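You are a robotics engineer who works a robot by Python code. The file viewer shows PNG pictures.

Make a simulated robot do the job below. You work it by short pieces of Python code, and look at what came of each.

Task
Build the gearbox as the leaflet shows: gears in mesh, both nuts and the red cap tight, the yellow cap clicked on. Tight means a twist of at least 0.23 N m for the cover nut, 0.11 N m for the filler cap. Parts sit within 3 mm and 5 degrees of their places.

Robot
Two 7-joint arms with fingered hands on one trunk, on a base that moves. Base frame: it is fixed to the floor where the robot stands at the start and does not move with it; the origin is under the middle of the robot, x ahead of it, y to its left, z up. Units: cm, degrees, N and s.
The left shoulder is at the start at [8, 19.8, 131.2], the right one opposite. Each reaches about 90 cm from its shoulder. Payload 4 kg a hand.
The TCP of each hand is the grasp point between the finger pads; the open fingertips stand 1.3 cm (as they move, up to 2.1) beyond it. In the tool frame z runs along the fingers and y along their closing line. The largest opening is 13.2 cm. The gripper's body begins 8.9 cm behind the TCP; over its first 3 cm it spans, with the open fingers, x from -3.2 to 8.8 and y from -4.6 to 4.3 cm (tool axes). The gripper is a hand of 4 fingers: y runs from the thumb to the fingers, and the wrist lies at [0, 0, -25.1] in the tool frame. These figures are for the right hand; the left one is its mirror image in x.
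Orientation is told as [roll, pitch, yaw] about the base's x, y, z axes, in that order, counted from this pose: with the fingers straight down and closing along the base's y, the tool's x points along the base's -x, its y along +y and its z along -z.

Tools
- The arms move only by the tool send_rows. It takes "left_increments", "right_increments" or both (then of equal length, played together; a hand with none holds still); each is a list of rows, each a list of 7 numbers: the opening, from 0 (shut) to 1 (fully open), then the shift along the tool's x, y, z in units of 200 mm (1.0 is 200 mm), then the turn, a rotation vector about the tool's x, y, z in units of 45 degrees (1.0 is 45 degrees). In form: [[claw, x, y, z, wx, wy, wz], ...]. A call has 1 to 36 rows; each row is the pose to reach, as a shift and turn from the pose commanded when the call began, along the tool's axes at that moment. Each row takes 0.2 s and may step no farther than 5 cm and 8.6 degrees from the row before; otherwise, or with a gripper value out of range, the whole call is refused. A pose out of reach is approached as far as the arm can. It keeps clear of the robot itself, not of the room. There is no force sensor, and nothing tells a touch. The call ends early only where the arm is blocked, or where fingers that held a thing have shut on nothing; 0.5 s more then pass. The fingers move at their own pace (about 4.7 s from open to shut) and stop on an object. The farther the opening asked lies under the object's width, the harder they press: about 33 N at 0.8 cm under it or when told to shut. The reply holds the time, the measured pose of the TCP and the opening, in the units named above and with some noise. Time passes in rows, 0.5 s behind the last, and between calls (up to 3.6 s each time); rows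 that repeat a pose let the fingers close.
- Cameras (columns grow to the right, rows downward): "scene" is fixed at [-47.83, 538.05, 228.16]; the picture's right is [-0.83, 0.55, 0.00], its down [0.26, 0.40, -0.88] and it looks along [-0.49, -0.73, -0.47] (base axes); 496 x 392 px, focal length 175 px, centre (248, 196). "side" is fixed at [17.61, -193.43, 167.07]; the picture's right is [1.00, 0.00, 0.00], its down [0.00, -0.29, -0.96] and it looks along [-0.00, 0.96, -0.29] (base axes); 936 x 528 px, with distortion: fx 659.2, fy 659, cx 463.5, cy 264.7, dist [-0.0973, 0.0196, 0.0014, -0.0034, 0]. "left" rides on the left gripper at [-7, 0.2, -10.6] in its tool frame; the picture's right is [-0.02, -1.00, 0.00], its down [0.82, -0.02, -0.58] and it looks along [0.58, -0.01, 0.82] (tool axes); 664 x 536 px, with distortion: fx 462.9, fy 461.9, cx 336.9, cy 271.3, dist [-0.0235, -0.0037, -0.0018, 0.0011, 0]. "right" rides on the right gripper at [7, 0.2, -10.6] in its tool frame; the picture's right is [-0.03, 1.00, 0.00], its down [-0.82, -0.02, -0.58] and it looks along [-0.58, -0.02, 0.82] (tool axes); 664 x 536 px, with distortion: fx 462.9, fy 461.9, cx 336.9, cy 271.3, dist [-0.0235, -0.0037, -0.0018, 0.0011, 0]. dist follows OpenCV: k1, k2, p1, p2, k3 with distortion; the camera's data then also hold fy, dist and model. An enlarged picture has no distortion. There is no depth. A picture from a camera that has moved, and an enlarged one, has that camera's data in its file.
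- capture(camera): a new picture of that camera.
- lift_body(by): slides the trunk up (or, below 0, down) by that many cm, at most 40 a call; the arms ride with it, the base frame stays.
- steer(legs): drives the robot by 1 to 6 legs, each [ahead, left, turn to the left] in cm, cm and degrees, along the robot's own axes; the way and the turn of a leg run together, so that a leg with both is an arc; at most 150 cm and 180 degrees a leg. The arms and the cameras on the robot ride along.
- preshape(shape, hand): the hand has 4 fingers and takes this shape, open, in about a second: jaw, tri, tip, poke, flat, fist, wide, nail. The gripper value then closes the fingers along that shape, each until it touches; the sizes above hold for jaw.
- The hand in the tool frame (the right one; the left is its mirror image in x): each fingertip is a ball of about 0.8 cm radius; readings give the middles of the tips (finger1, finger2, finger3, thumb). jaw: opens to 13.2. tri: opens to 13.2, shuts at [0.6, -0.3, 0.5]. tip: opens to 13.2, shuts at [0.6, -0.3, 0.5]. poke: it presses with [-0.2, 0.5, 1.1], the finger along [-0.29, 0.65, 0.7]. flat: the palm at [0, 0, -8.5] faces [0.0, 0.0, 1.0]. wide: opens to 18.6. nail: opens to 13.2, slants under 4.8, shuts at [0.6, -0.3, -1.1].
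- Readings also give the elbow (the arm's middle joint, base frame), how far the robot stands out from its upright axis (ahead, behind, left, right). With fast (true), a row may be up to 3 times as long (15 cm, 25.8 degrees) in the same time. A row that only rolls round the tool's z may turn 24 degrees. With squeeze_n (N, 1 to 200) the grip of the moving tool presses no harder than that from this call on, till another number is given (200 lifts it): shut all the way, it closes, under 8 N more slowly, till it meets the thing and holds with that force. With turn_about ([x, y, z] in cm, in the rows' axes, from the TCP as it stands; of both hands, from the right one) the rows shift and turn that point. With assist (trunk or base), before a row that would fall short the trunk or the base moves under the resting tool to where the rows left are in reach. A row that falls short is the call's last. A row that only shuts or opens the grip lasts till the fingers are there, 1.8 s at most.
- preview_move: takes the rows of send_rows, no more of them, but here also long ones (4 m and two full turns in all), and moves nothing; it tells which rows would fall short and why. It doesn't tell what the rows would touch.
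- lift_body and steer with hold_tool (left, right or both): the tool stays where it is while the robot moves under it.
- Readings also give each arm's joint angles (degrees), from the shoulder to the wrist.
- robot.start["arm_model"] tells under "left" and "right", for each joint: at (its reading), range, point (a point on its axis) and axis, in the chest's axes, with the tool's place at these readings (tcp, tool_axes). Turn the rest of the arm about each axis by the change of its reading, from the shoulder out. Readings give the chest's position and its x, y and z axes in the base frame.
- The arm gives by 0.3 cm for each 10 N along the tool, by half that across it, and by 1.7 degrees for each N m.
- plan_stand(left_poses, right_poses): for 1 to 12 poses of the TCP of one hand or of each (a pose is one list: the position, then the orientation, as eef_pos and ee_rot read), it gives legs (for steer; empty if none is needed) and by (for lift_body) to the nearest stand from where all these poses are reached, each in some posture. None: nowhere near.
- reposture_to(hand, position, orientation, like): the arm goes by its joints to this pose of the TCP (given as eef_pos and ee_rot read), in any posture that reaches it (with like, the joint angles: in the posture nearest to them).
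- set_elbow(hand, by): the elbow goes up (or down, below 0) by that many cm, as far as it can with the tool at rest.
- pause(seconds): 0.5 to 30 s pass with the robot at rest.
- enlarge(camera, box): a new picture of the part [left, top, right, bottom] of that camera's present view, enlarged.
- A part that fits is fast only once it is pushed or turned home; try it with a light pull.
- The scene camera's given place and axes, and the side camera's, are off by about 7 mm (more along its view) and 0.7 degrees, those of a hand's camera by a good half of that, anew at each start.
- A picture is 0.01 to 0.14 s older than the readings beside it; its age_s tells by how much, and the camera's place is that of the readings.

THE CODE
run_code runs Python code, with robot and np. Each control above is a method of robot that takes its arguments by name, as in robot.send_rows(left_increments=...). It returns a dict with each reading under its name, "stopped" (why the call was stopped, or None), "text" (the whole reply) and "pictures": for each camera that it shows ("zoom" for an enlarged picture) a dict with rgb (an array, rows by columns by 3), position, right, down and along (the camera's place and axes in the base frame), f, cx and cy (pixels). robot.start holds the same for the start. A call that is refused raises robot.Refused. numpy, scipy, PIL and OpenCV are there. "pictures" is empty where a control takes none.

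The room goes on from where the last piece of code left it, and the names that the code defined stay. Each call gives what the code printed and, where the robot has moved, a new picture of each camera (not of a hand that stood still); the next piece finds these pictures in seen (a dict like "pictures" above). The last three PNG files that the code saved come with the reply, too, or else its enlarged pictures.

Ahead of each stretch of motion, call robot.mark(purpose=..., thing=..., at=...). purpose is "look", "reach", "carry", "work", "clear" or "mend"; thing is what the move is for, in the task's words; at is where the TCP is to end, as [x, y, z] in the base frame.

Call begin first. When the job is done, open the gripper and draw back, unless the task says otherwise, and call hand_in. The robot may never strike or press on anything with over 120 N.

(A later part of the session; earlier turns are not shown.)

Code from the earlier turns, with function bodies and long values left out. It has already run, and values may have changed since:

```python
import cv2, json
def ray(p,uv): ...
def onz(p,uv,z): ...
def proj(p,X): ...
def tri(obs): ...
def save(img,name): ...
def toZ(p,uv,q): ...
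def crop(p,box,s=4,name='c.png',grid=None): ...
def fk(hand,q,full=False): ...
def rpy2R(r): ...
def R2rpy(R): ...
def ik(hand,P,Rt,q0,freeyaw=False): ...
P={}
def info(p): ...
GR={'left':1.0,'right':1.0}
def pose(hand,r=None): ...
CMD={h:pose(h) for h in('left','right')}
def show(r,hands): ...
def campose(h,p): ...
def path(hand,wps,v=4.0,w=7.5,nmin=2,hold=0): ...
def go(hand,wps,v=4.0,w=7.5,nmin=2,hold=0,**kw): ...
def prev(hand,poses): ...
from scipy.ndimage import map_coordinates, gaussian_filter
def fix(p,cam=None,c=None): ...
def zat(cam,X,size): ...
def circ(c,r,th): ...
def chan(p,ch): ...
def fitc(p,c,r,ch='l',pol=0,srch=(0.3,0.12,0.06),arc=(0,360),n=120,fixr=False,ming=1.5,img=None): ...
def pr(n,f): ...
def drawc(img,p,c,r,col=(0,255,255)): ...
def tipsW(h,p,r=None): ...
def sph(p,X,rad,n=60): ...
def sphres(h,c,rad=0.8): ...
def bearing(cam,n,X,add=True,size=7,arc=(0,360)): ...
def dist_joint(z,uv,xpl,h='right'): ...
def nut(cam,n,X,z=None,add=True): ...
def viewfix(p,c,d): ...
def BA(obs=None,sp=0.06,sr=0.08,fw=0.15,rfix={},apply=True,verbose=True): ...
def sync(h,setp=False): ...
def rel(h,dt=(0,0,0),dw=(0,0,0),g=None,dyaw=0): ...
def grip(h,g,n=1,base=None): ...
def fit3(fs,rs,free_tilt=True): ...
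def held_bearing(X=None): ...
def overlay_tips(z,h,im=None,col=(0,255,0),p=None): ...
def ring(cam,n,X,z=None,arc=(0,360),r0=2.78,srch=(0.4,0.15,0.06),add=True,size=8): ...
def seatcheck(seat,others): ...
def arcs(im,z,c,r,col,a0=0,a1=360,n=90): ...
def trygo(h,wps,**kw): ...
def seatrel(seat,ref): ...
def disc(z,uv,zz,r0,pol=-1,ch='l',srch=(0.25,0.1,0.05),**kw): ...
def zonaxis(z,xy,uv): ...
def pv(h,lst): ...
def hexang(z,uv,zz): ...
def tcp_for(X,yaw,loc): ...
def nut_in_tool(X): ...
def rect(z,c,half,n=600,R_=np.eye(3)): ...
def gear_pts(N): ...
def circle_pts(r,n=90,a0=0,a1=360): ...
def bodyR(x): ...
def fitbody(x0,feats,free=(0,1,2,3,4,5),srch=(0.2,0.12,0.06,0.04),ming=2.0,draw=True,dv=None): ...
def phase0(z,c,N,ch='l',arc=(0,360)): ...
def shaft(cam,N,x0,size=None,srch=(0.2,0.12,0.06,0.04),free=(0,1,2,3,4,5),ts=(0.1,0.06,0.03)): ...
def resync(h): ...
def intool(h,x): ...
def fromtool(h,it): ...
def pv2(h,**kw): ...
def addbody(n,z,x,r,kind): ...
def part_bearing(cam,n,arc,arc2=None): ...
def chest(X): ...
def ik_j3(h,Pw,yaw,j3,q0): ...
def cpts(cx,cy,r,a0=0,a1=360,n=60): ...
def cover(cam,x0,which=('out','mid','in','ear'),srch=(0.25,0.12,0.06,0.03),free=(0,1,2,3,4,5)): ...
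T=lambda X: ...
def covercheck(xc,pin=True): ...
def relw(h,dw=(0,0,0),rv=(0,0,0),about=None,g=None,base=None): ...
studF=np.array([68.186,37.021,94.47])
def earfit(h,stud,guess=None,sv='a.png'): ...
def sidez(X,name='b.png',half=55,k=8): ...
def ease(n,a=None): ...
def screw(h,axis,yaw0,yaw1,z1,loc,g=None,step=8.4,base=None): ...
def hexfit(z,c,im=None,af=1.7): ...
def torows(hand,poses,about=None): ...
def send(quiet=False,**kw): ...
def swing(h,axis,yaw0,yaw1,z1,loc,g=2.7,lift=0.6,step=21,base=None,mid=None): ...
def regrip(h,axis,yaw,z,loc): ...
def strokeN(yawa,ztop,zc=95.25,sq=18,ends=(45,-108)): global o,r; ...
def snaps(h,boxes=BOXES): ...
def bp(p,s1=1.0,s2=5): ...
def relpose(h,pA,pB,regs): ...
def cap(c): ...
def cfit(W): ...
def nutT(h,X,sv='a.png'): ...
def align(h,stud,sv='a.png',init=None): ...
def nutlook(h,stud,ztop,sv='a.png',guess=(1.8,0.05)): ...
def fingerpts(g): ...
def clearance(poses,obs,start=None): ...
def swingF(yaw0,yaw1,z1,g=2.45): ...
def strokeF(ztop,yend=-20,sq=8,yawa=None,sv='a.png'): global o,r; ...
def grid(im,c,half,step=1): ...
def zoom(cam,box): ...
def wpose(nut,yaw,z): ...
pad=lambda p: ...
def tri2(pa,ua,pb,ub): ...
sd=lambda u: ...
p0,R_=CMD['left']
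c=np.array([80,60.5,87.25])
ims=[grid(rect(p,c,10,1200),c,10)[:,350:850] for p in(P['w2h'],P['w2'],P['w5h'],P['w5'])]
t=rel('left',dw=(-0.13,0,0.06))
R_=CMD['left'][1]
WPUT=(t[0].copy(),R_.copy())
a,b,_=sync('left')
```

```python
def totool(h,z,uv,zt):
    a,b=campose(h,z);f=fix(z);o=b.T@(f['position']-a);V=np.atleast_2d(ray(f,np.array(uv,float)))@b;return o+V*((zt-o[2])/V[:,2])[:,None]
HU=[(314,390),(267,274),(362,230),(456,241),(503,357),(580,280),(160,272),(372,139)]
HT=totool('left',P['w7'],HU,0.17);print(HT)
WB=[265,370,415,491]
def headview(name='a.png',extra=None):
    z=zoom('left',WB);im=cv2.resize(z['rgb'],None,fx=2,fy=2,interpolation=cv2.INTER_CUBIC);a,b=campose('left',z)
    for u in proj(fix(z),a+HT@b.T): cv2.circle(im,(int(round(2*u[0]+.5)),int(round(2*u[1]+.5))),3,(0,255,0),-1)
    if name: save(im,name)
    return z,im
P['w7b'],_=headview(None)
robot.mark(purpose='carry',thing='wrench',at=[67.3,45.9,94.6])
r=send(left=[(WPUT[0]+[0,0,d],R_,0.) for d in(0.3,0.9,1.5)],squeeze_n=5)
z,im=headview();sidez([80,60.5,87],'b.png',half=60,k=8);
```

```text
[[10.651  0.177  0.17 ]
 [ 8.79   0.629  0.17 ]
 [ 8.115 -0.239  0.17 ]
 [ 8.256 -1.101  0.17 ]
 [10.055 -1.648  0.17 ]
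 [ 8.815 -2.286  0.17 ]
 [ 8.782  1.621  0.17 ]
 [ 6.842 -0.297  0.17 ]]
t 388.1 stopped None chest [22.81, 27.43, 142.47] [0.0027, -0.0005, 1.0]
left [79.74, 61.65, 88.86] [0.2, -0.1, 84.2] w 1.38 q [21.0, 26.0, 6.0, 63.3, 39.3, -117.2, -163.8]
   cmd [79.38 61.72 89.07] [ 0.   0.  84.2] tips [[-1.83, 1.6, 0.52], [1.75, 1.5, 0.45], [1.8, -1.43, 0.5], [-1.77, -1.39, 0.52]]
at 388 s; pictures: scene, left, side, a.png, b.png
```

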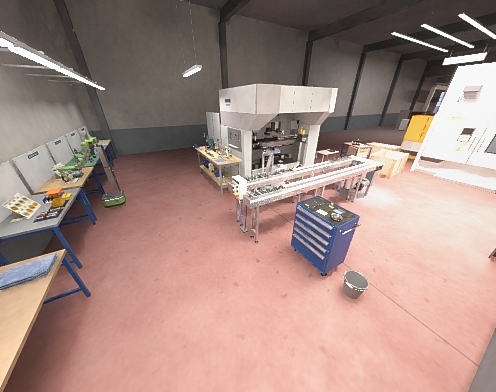

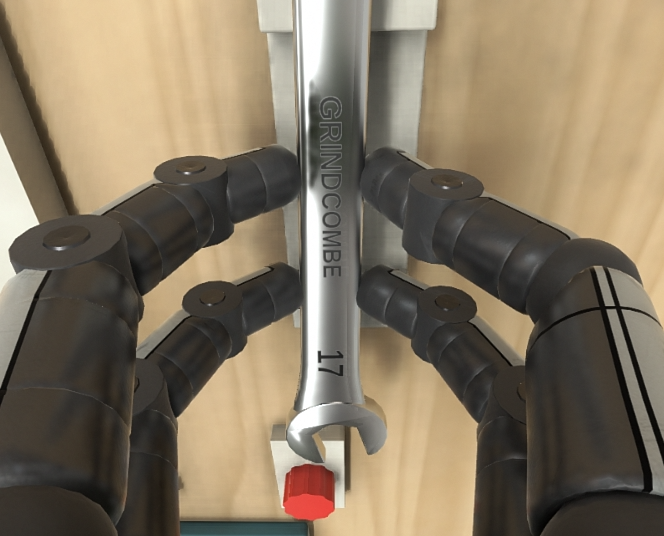

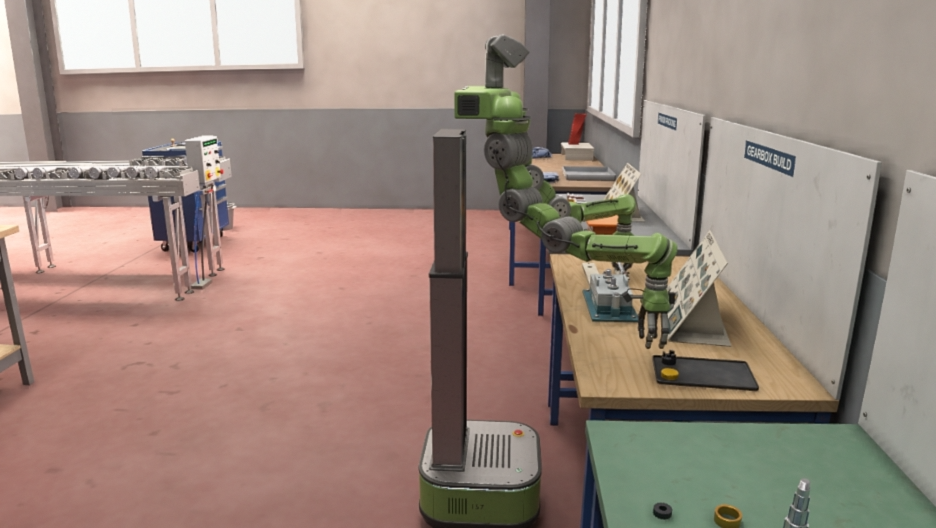

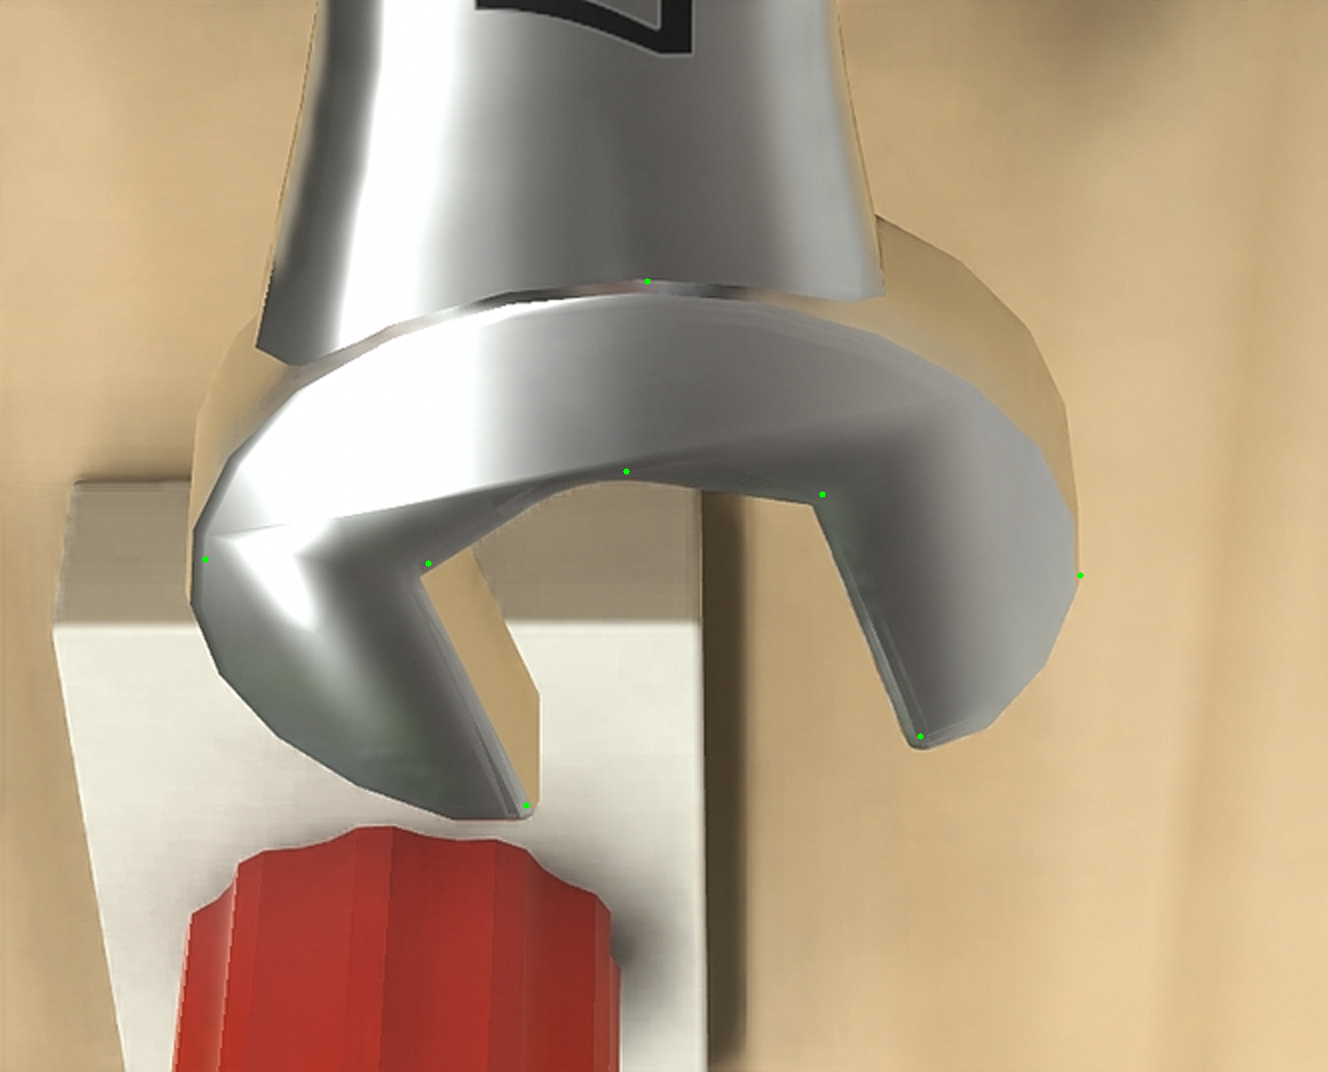

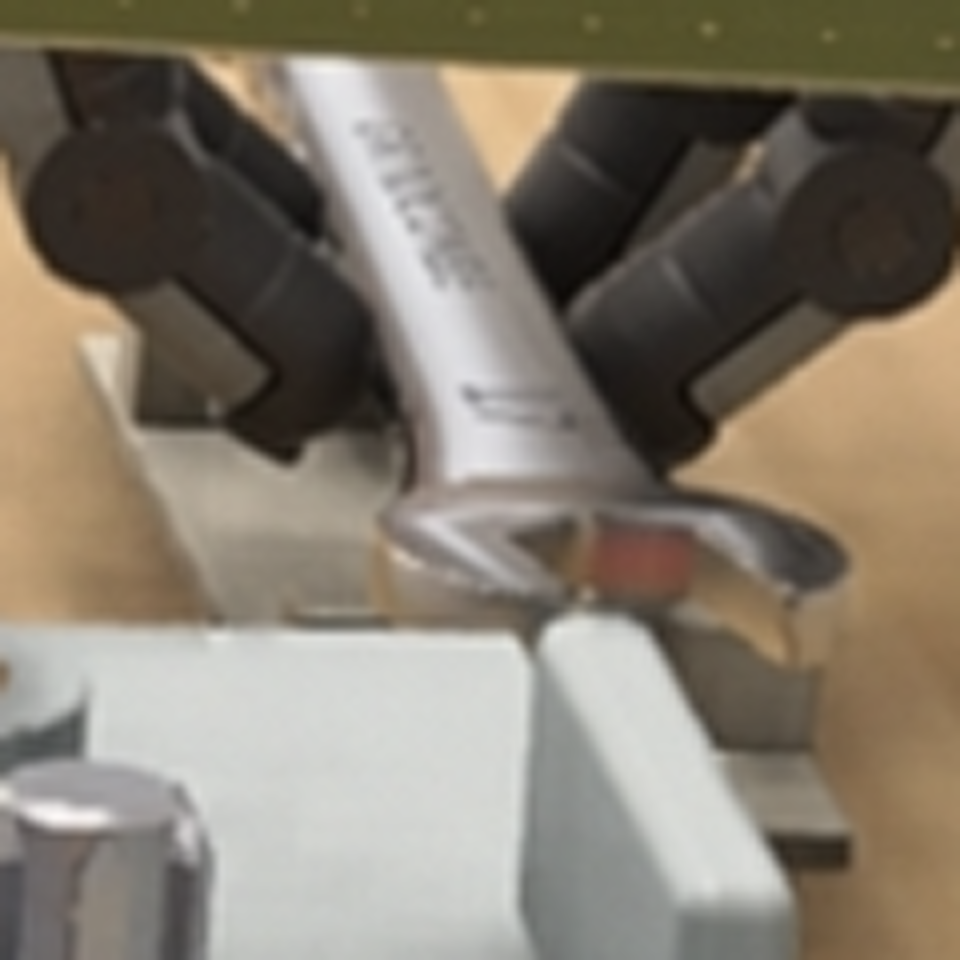

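```python
HT=totool('left',z,(np.array([(525,817),(421,577),(626,480),(815,505),(916,745),(1078,585),(192,597),(647,290)])-.5)/2,0.10);print(HT)
off=np.array([0.38,-0.03,-0.25]);CMD['left']=(CMD['left'][0]+off,CMD['left'][1]);WPUT=(WPUT[0]+off,WPUT[1])
JD=np.array([np.cos(np.radians(15.3)),-np.sin(np.radians(15.3)),0]);JN=np.array([-JD[1],JD[0],0]);JC=(HT[1]+HT[3])/2+0.69*JD;print(JC,(HT[:5]-JC)@np.c_[JD,JN])
tg=tcp_for([68.22,36.93,94.72],94.7,JC+2.4*JD);p0=CMD['left'][0];print(tg)
robot.mark(purpose='carry',thing='wrench',at=[float(x) for x in tcp_for([68.22,36.93,94.55],94.7,JC)])
r=trygo('left',[(p0+[-1,-1,3.5],85,0),(tg+[1.5,4.5,1.0],93,0),(tg,94.7,0)],v=2.6,squeeze_n=5)
z,im=headview();sidez(studF,'b.png');sync('left');
```

```text
[[10.641  0.18   0.1  ]
 [ 8.794  0.657  0.1  ]
 [ 8.081 -0.238  0.1  ]
 [ 8.238 -1.067  0.1  ]
 [10.02  -1.624  0.1  ]
 [ 8.786 -2.267  0.1  ]
 [ 8.964  1.679  0.1  ]
 [ 6.81  -0.297  0.1  ]]
[ 9.182 -0.387  0.1  ] [[ 1.258  0.932]
 [-0.649  0.905]
 [-1.101 -0.146]
 [-0.731 -0.905]
 [ 1.135 -0.971]]
[66.261 48.304 94.82 ]
11 rows every row is in reach
left fingertips at the last pose, as now bent (base frame): [[64.5, 49.9, 94.4], [64.9, 46.3, 94.4], [67.9, 46.6, 94.4], [67.5, 50.2, 94.4]]
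t 390.8 stopped None chest [22.83, 27.45, 142.02] [0.0022, -0.0009, 1.0]
left [66.28, 48.26, 94.93] [0.1, -0.1, 94.6] w 1.38 q [6.1, -14.5, 34.8, 93.4, 62.1, -150.4, -115.7]
   cmd [66.261 48.304 94.82 ] [ 0.   0.  94.7] tips [[-1.83, 1.6, 0.52], [1.75, 1.5, 0.45], [1.8, -1.43, 0.5], [-1.77, -1.39, 0.52]]
sync left cam [66.275 48.234 95.027] [ 0.246 -0.102 94.612] read [66.28 48.26 94.93] cam-cmd [ 0.015 -0.07   0.207]
at 391 s; pictures: scene, left, side, a.png, b.png
```

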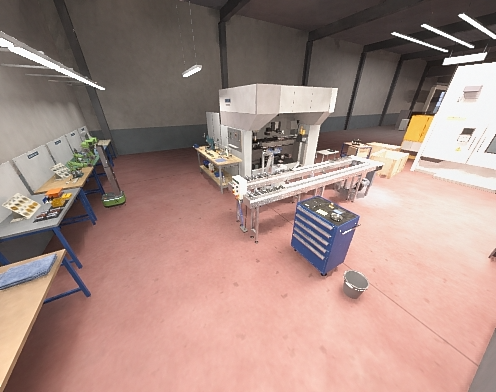

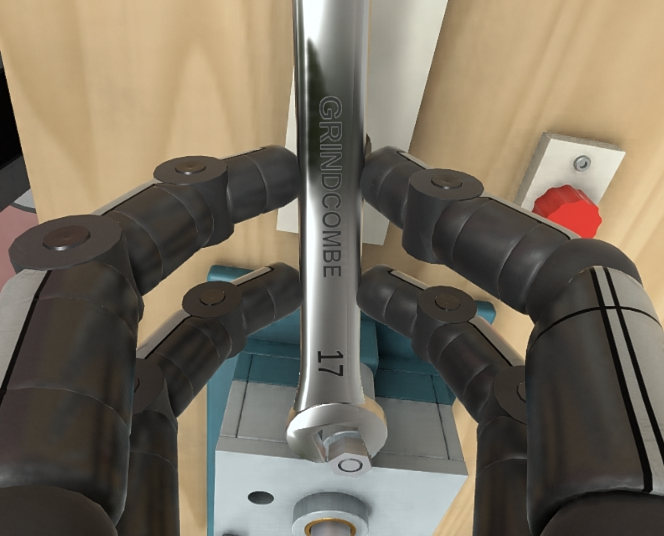

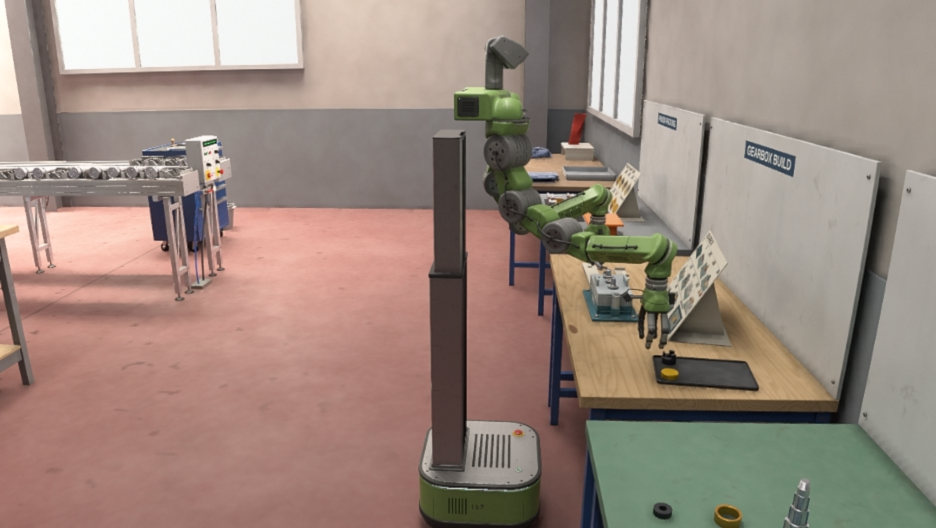

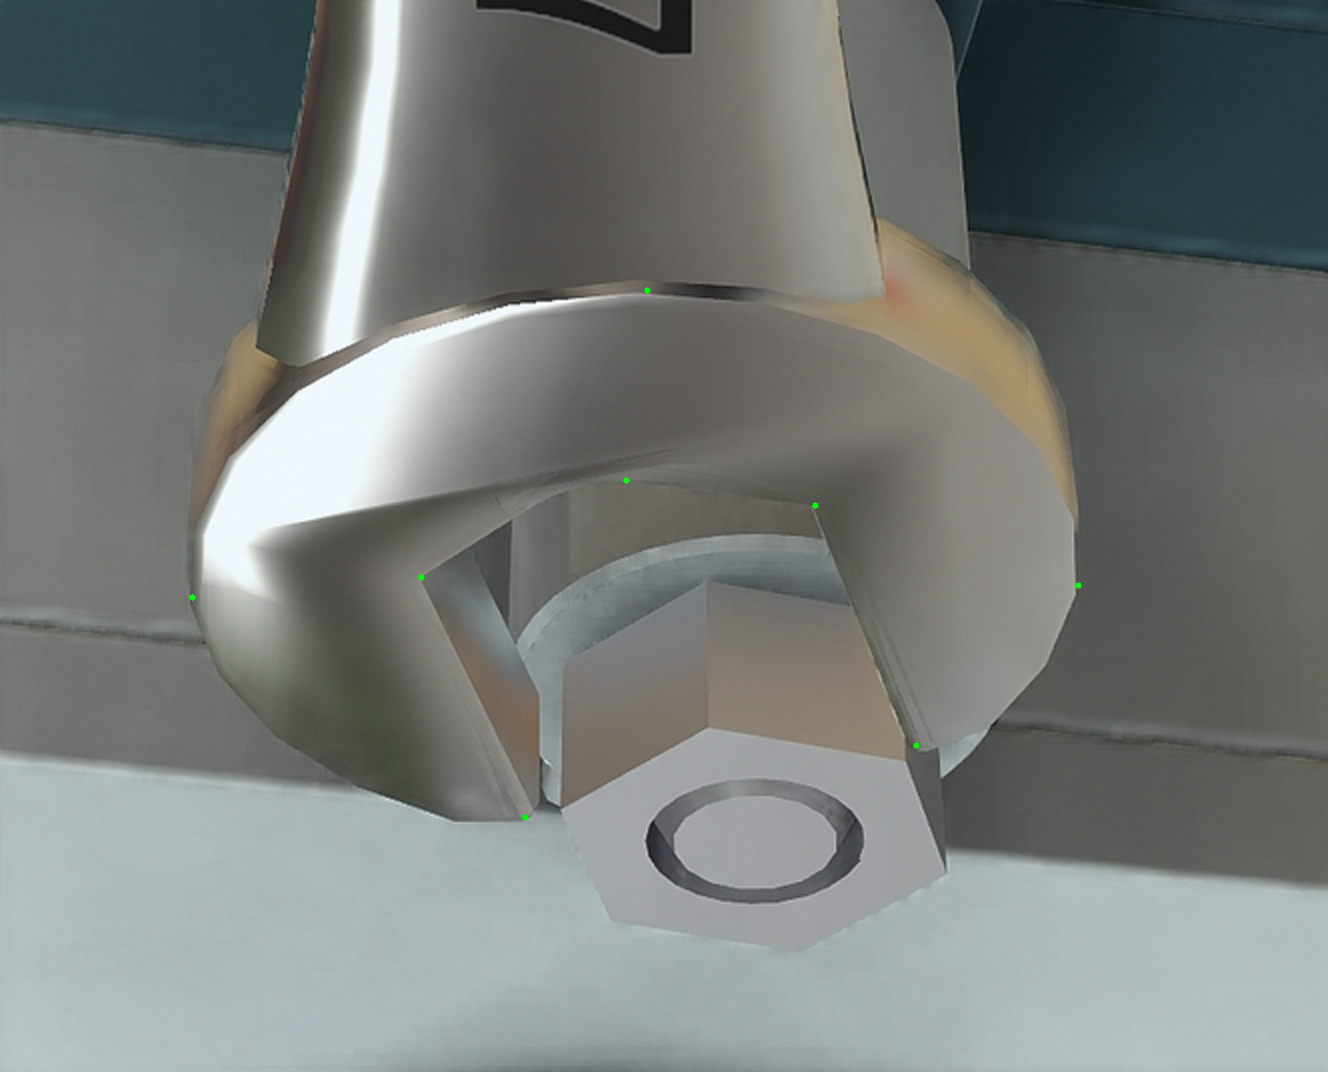

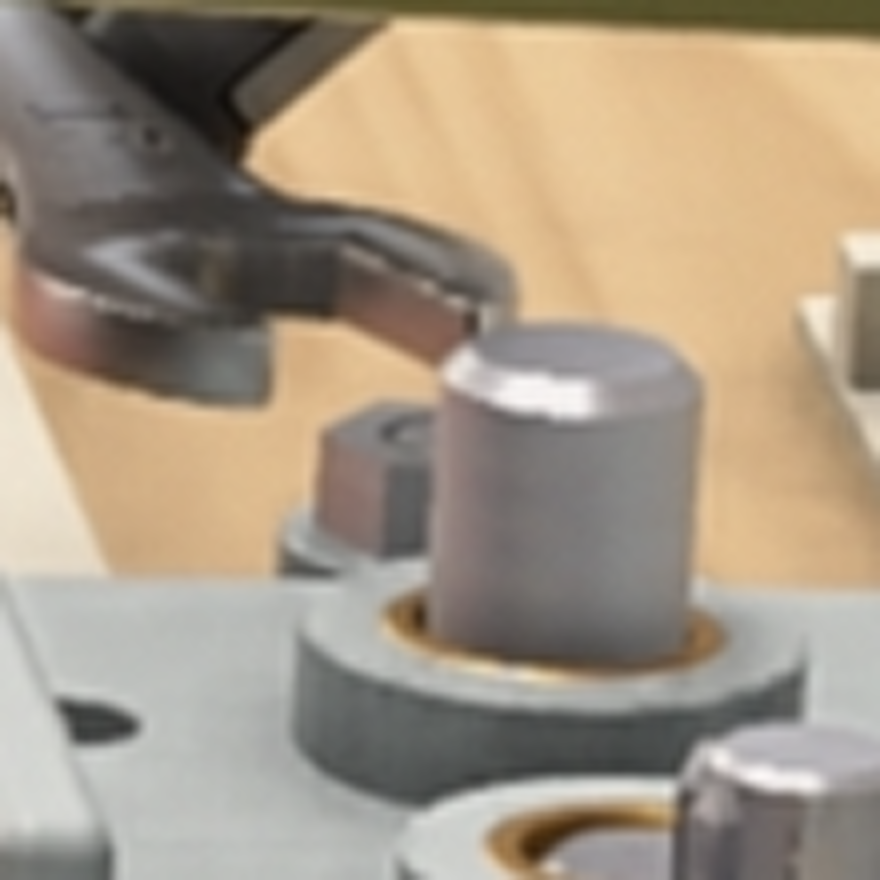

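```python
cor=(np.array([(708,727),(904,760),(946,872),(806,951),(612,920),(563,808)])-.5)/2
for zt in(0.5,0.66,0.8):
    Q=totool('left',z,cor,zt);c=Q.mean(0);d=Q-c;print(zt,c,'along,across',(c-JC)@np.c_[JD,JN],'R',np.linalg.norm(d,axis=1).mean(),'ang',np.degrees(np.angle(np.exp(6j*np.arctan2(d[:,1],d[:,0])).mean()))/6)
a,b=campose('left',z);print(a+b@totool('left',z,cor,0.66).mean(0))
s=zat('side',studF,7);u0=np.ravel(proj(fix(s),np.array([studF]))).round();sd=lambda u:u0-55+(np.array(u)+.5)/8-.5
A_=tri2(z,(np.array([535,812])-.5)/2,s,sd((272,328)));B_=tri2(z,cor[5],s,sd((322,428)));C_=tri2(z,(np.array([916,745])-.5)/2,s,sd((472,312)));D_=tri2(z,(np.array([815,505])-.5)/2,s,sd((335,243)));print(A_,C_,D_,B_)
```

```text
0.5 [11.464 -0.955  0.5  ] along,across [2.351 0.055] R 0.9892243013301076 ang -15.674547112221715
0.66 [11.723 -0.97   0.66 ] along,across [2.605 0.109] R 1.00322383412796 ang -15.674547112221688
0.8 [11.949 -0.982  0.8  ] along,across [2.826 0.156] R 1.0154734253260786 ang -15.674547112221683
[68.181 36.628 94.342]
[66.977 37.952 95.096] [68.673 38.57  95.033] [67.963 40.321 95.061] [67.204 37.098 94.537]
at 391 s; pictures: 1263_zoom.png
```

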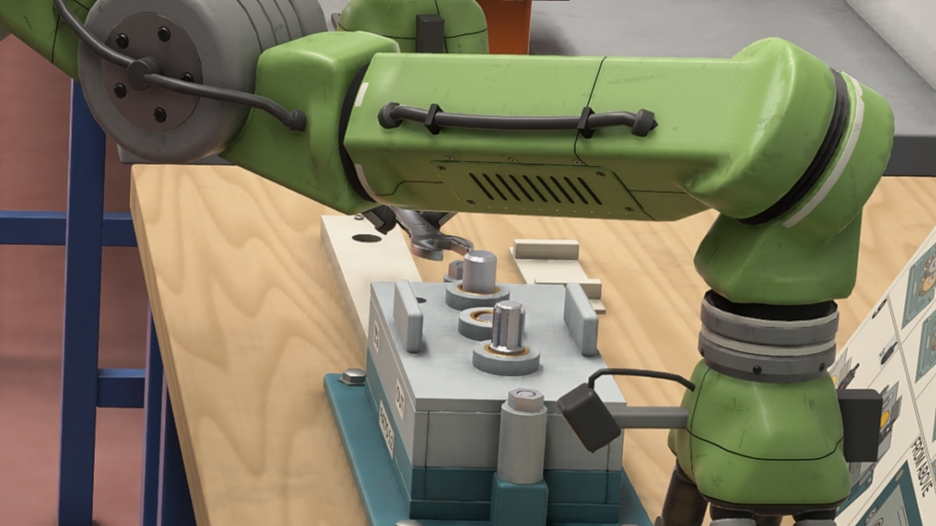

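```python
ZJ=-0.08;HT=totool('left',z,(np.array([(525,817),(421,577),(626,480),(815,505),(916,745),(1078,585),(192,597),(647,290)])-.5)/2,ZJ);JC=(HT[1]+HT[3])/2+0.66*JD;print(JC)
def nutW(stud,guess,name='a.png',dz=None):
    """the nut in the tool frame; its depth from the size of its hole and hexagon, or dz under the jaw's top"""
    z,im=headview(None);a,b=campose('left',z);pf=fix(z);I=gaussian_filter(z['rgb'].astype(float).mean(2),1);S=lambda X:(lambda U:map_coordinates(I,[U[:,1],U[:,0]],order=1,mode='nearest'))(proj(pf,X));th=np.radians(np.arange(0,360,8))
    X=a+b@np.array(guess)
    c=max([X+[dx,dy,0] for dx in np.arange(-.8,.81,.04) for dy in np.arange(-.8,.81,.04)],key=lambda c:(lambda m:np.mean(np.clip(S(circ(c,.58,th))-m,-25,25)+np.clip(S(circ(c,.34,th))-m,-25,25)))(S(circ(c,.47,th))))
    f=fitc(z,c,0.53,'l',1,srch=(0.07,0.04),ming=1.5);c=f['c'];t=b.T@(c-a);ang=hexfit(z,c);yaw=R2rpy(b)[2]
    for k in range(6):
        u=np.ravel(proj(pf,c+.9815*np.array([np.cos(np.radians(ang+60*k)),np.sin(np.radians(ang+60*k)),0])));cv2.circle(im,(int(2*u[0]+1),int(2*u[1]+1)),3,(255,0,0),-1)
    print('nut',c,'r %.3f'%f['r'],'along,across',(t-JC)@np.c_[JD,JN],'corner %.1f yaw %.2f lag %.1f'%(ang,yaw,(ang-(yaw+195.3)+30)%60-30))
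    if name: save(im,name)
    return dict(c=c,t=t,ang=ang,yaw=yaw,e=(t-JC)@np.c_[JD,JN],z=z,im=im)
w=nutW(studF,[11.37,-0.95,0.44],None)
t=rel('left',JD*(w['e'][0]-1.9)+JN*w['e'][1]+[0,0,0.42]);r=go('left',[t],v=0.4,nmin=3,squeeze_n=5)
w=nutW(studF,JC+1.9*JD+[0,0,0.1]);sidez(studF,'b.png');
```

```text
[ 8.9   -0.375 -0.08 ]
nut [68.125 36.977 94.562] r 0.532 along,across [2.532 0.106] corner 50.0 yaw 94.61 lag 0.1
t 391.9 stopped None chest [22.81, 27.45, 142.03] [0.002, -0.0009, 1.0]
left [66.31, 47.55, 94.55] [0.1, 0.0, 94.6] w 1.38 q [5.2, -13.9, 33.7, 93.2, 60.9, -148.8, -116.1]
   cmd [66.378 47.674 94.4  ] [ 0.   0.  94.7] tips [[-1.83, 1.6, 0.52], [1.75, 1.5, 0.45], [1.8, -1.43, 0.5], [-1.77, -1.39, 0.52]]
nut [68.19  36.982 94.409] r 0.534 along,across [2.103 0.046] corner 49.5 yaw 94.60 lag -0.4
at 392 s; pictures: scene, left, side, a.png, b.png
```

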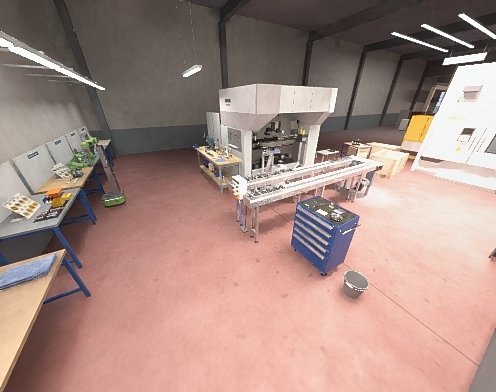

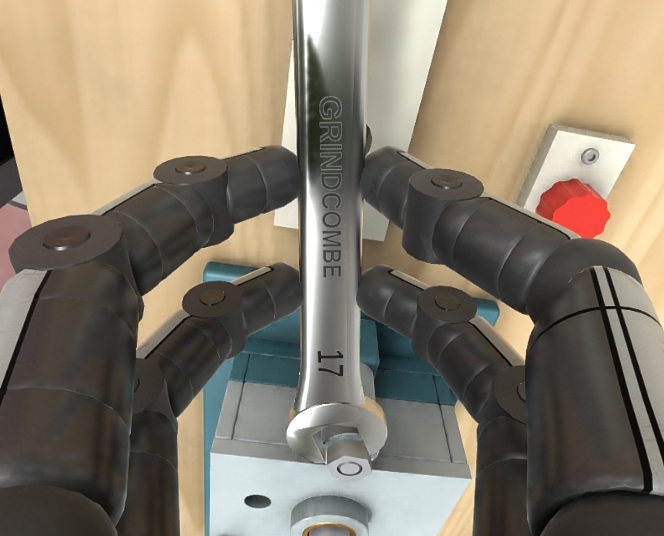

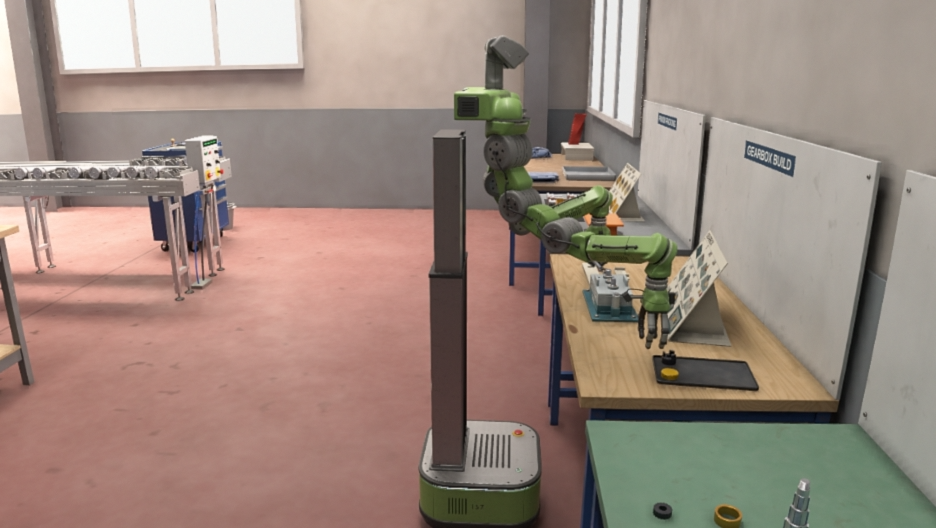

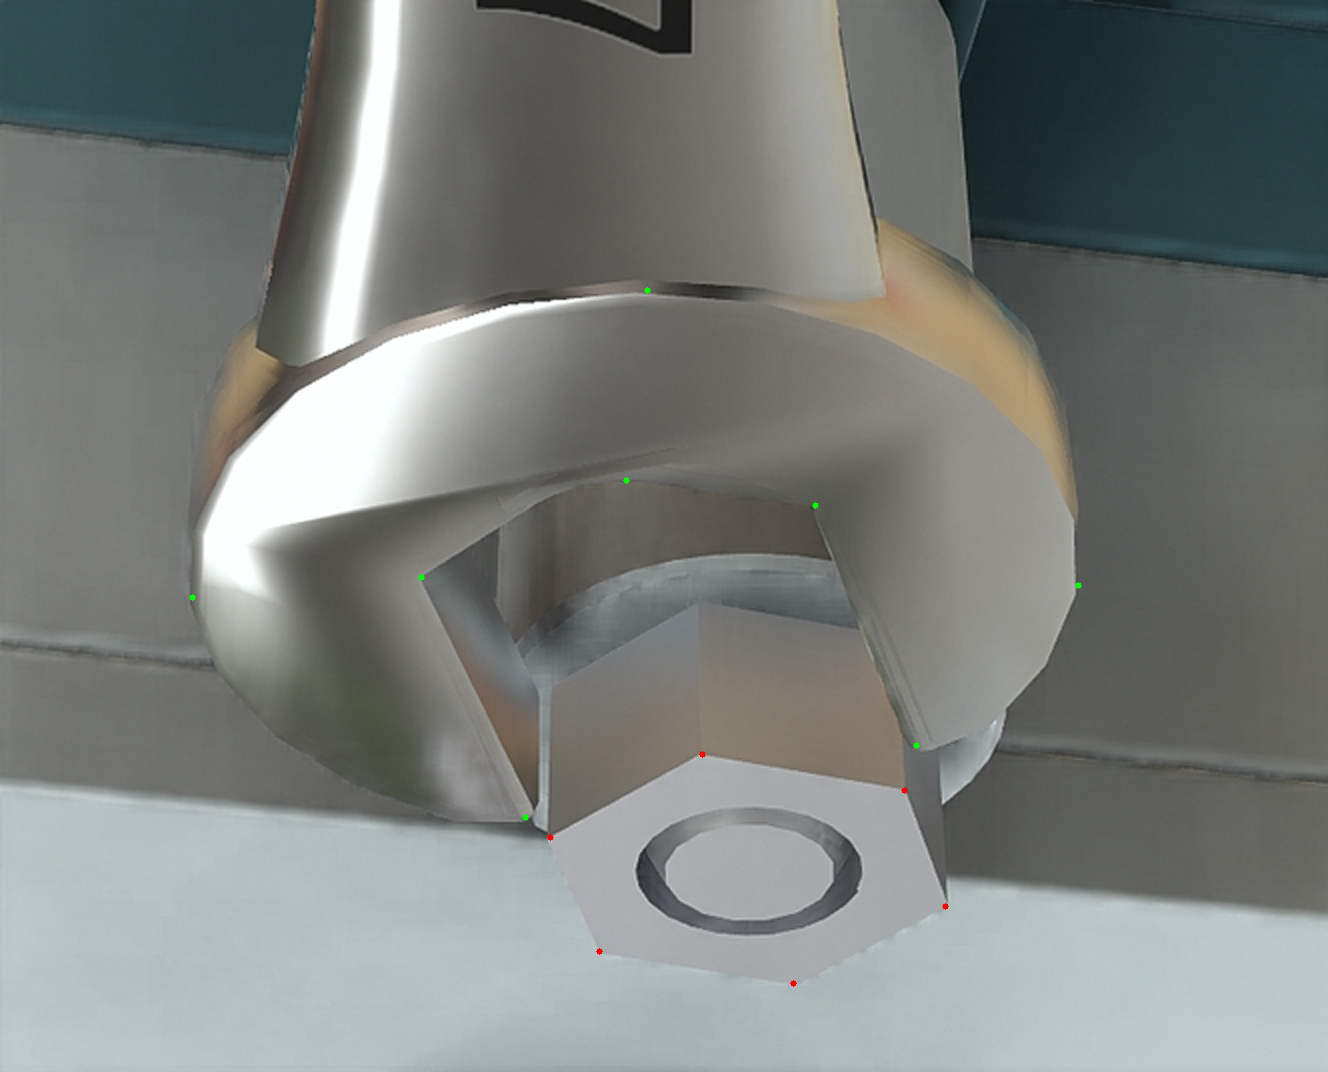

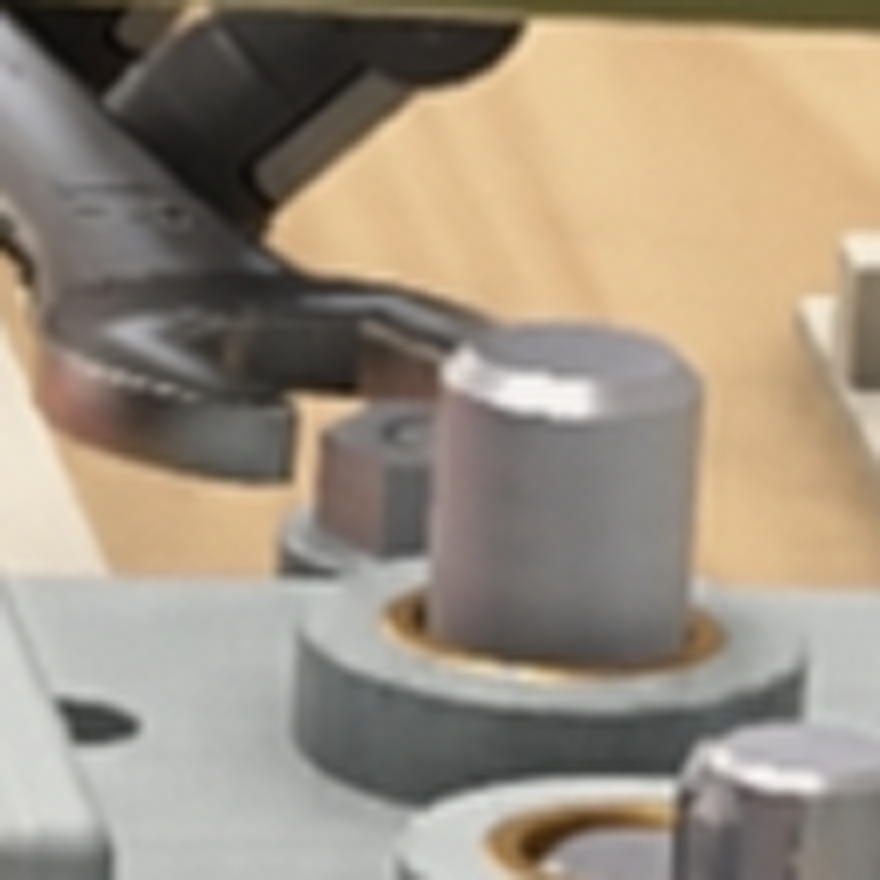

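```python
t=rel('left',JD*2.0+JN*0.04);robot.mark(purpose='work',thing='second nut, with the wrench',at=[float(x) for x in t[0]])
r=go('left',[t],v=0.45,nmin=3,squeeze_n=5)
w=nutW(studF,JC+0.3*JD+[0,0,0.1]);sidez(studF,'b.png');
```

```text
t 393.2 stopped None chest [22.82, 27.46, 142.03] [0.0021, -0.0009, 1.0]
left [67.02, 45.74, 94.41] [0.1, -0.1, 94.5] w 1.33 q [2.2, -12.9, 33.9, 91.7, 60.2, -148.0, -113.8]
   cmd [67.024 45.781 94.4  ] [ 0.   0.  94.7] tips [[-1.8, 1.47, 0.47], [1.83, 1.63, 0.49], [1.8, -1.43, 0.5], [-1.77, -1.39, 0.52]]
nut [68.27  36.811 94.377] r 0.535 along,across [0.169 0.067] corner 50.0 yaw 94.58 lag 0.1
at 393 s; pictures: scene, left, side, a.png, b.png
```

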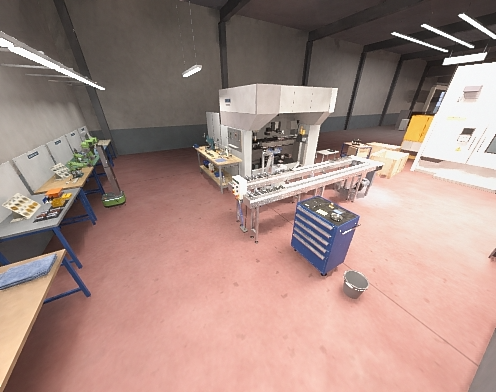

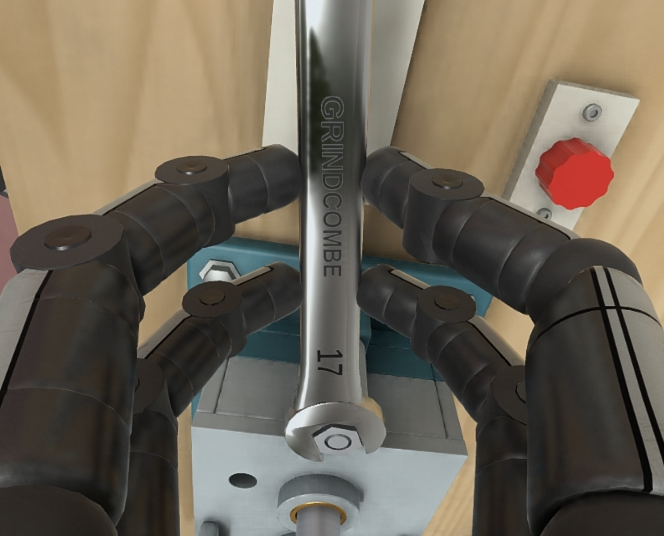

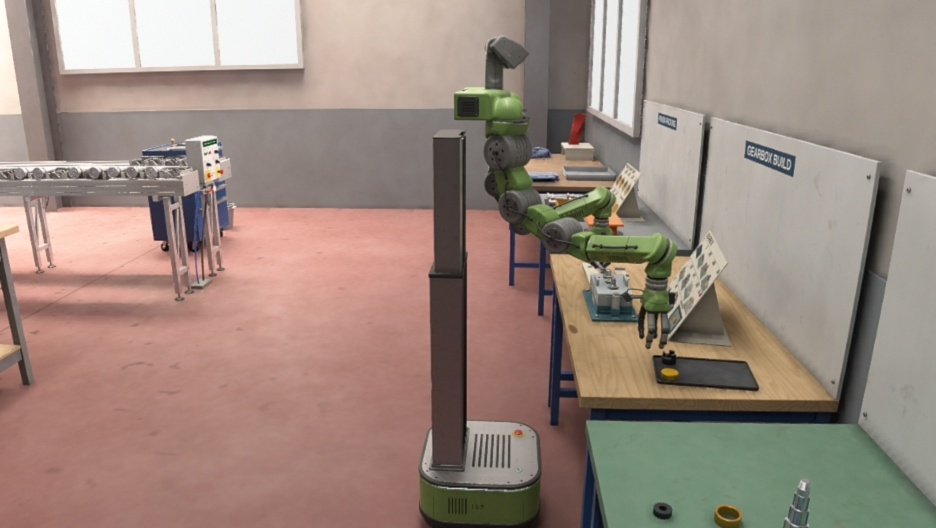

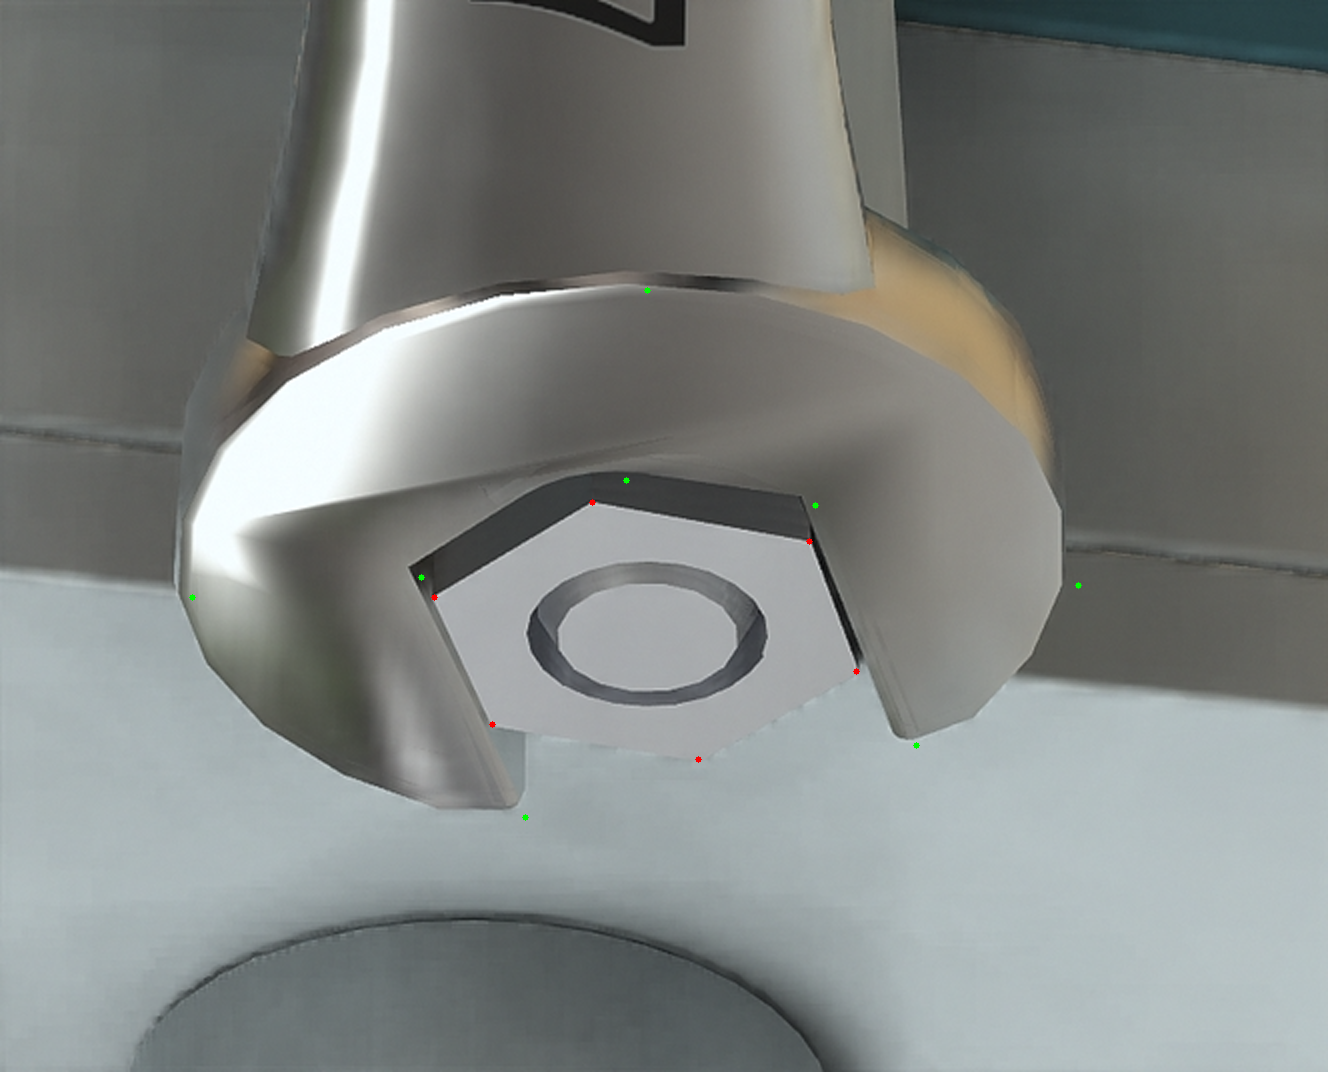

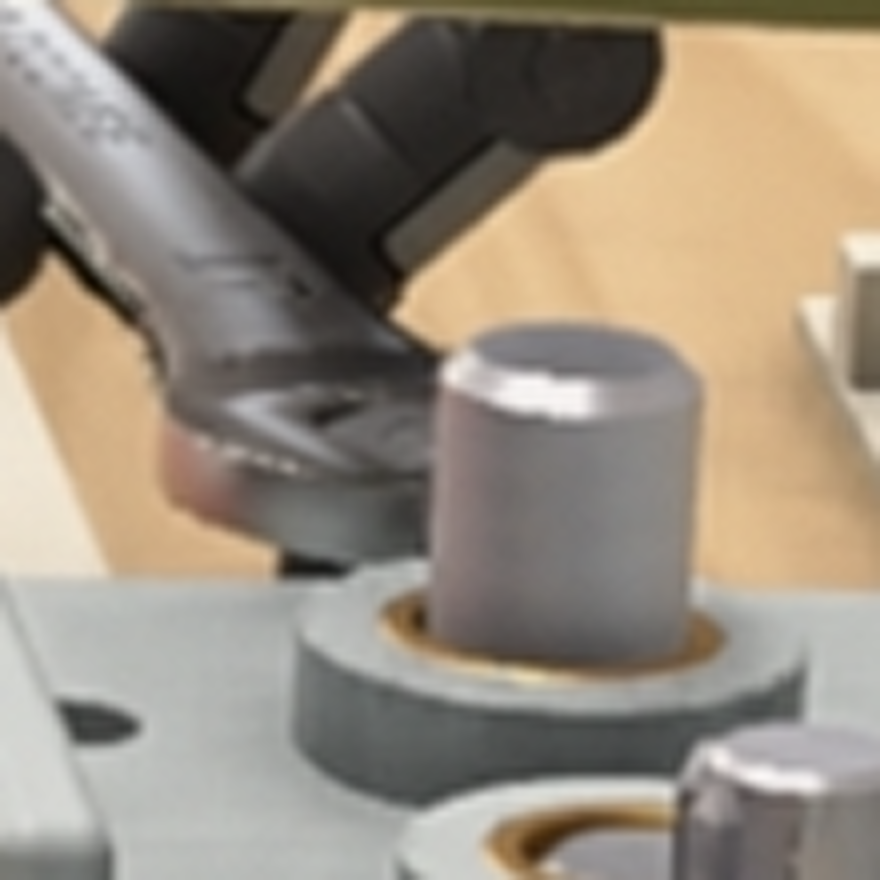

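```python
HB=[150,110,520,409]
def gripshift(ref,cur=None):
    """lateral shifts (cm, + = tool y) of the handle's lettering and of the four fingers' last joints"""
    cur=cur or zoom('left',HB);A=bp(ref,1,4).astype(np.float32);B=bp(cur,1,4).astype(np.float32);k=664/370;out=[]
    for (u,v,hw,hh,dist) in((331,190,12,14,12.0),(332,262,11,14,13.6),(184,172,26,13,10.6),(446,182,26,13,10.6),(211,297,22,14,12.6),(447,302,22,14,12.6)):
        x,y=int((u-HB[0])*k),int((v-HB[1])*k);hw,hh=int(hw*k),int(hh*k);m=min(24,x-hw)
        C=cv2.matchTemplate(B[y-hh-m:y+hh+m,x-hw-m:x+hw+m],A[y-hh:y+hh,x-hw:x+hw],cv2.TM_CCOEFF_NORMED);j,i=np.unravel_index(C[1:-1,1:-1].argmax(),C[1:-1,1:-1].shape);i+=1;j+=1
        dx=i-m+0.5*(C[j,i-1]-C[j,i+1])/(C[j,i-1]-2*C[j,i]+C[j,i+1]);out.append(-dx/k/462*dist)
    return np.round(out,3)
def wturn(ax,y0,y1,step=3.0):
    pp=screw('left',ax,y0,y1,CMD['left'][0][2],JC,g=0,step=step);robot.mark(purpose='work',thing=WT,at=[float(x) for x in pp[-1][0]])
    r=send(left=pp,squeeze_n=5,quiet=True);w=nutW(None,JC+0.1*JD+[0,0,0.1]);s=gripshift(GREF);print('   cmd yaw',y1,'shift',s,'chest',r['chest axes'][2],'j7',r['left_joint angles'][6]);return r,w,s
WT='second nut, with the wrench';GREF=zoom('left',HB);AW=(CMD['left'][0]+CMD['left'][1]@(JC+0.06*JD+0.04*JN))[:2]
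r,w,s=wturn(AW,94.7,87.0);yw=87.0
```

```text
nut [68.166 36.849 94.3  ] r 0.535 along,across [0.022 0.086] corner 45.0 yaw 87.12 lag 2.6
   cmd yaw 87.0 shift [0.028 0.027 0.011 0.013 0.007 0.011] chest [0.002, -0.0005, 1.0] j7 -121.4
at 394 s; pictures: scene, left, side, a.png
```

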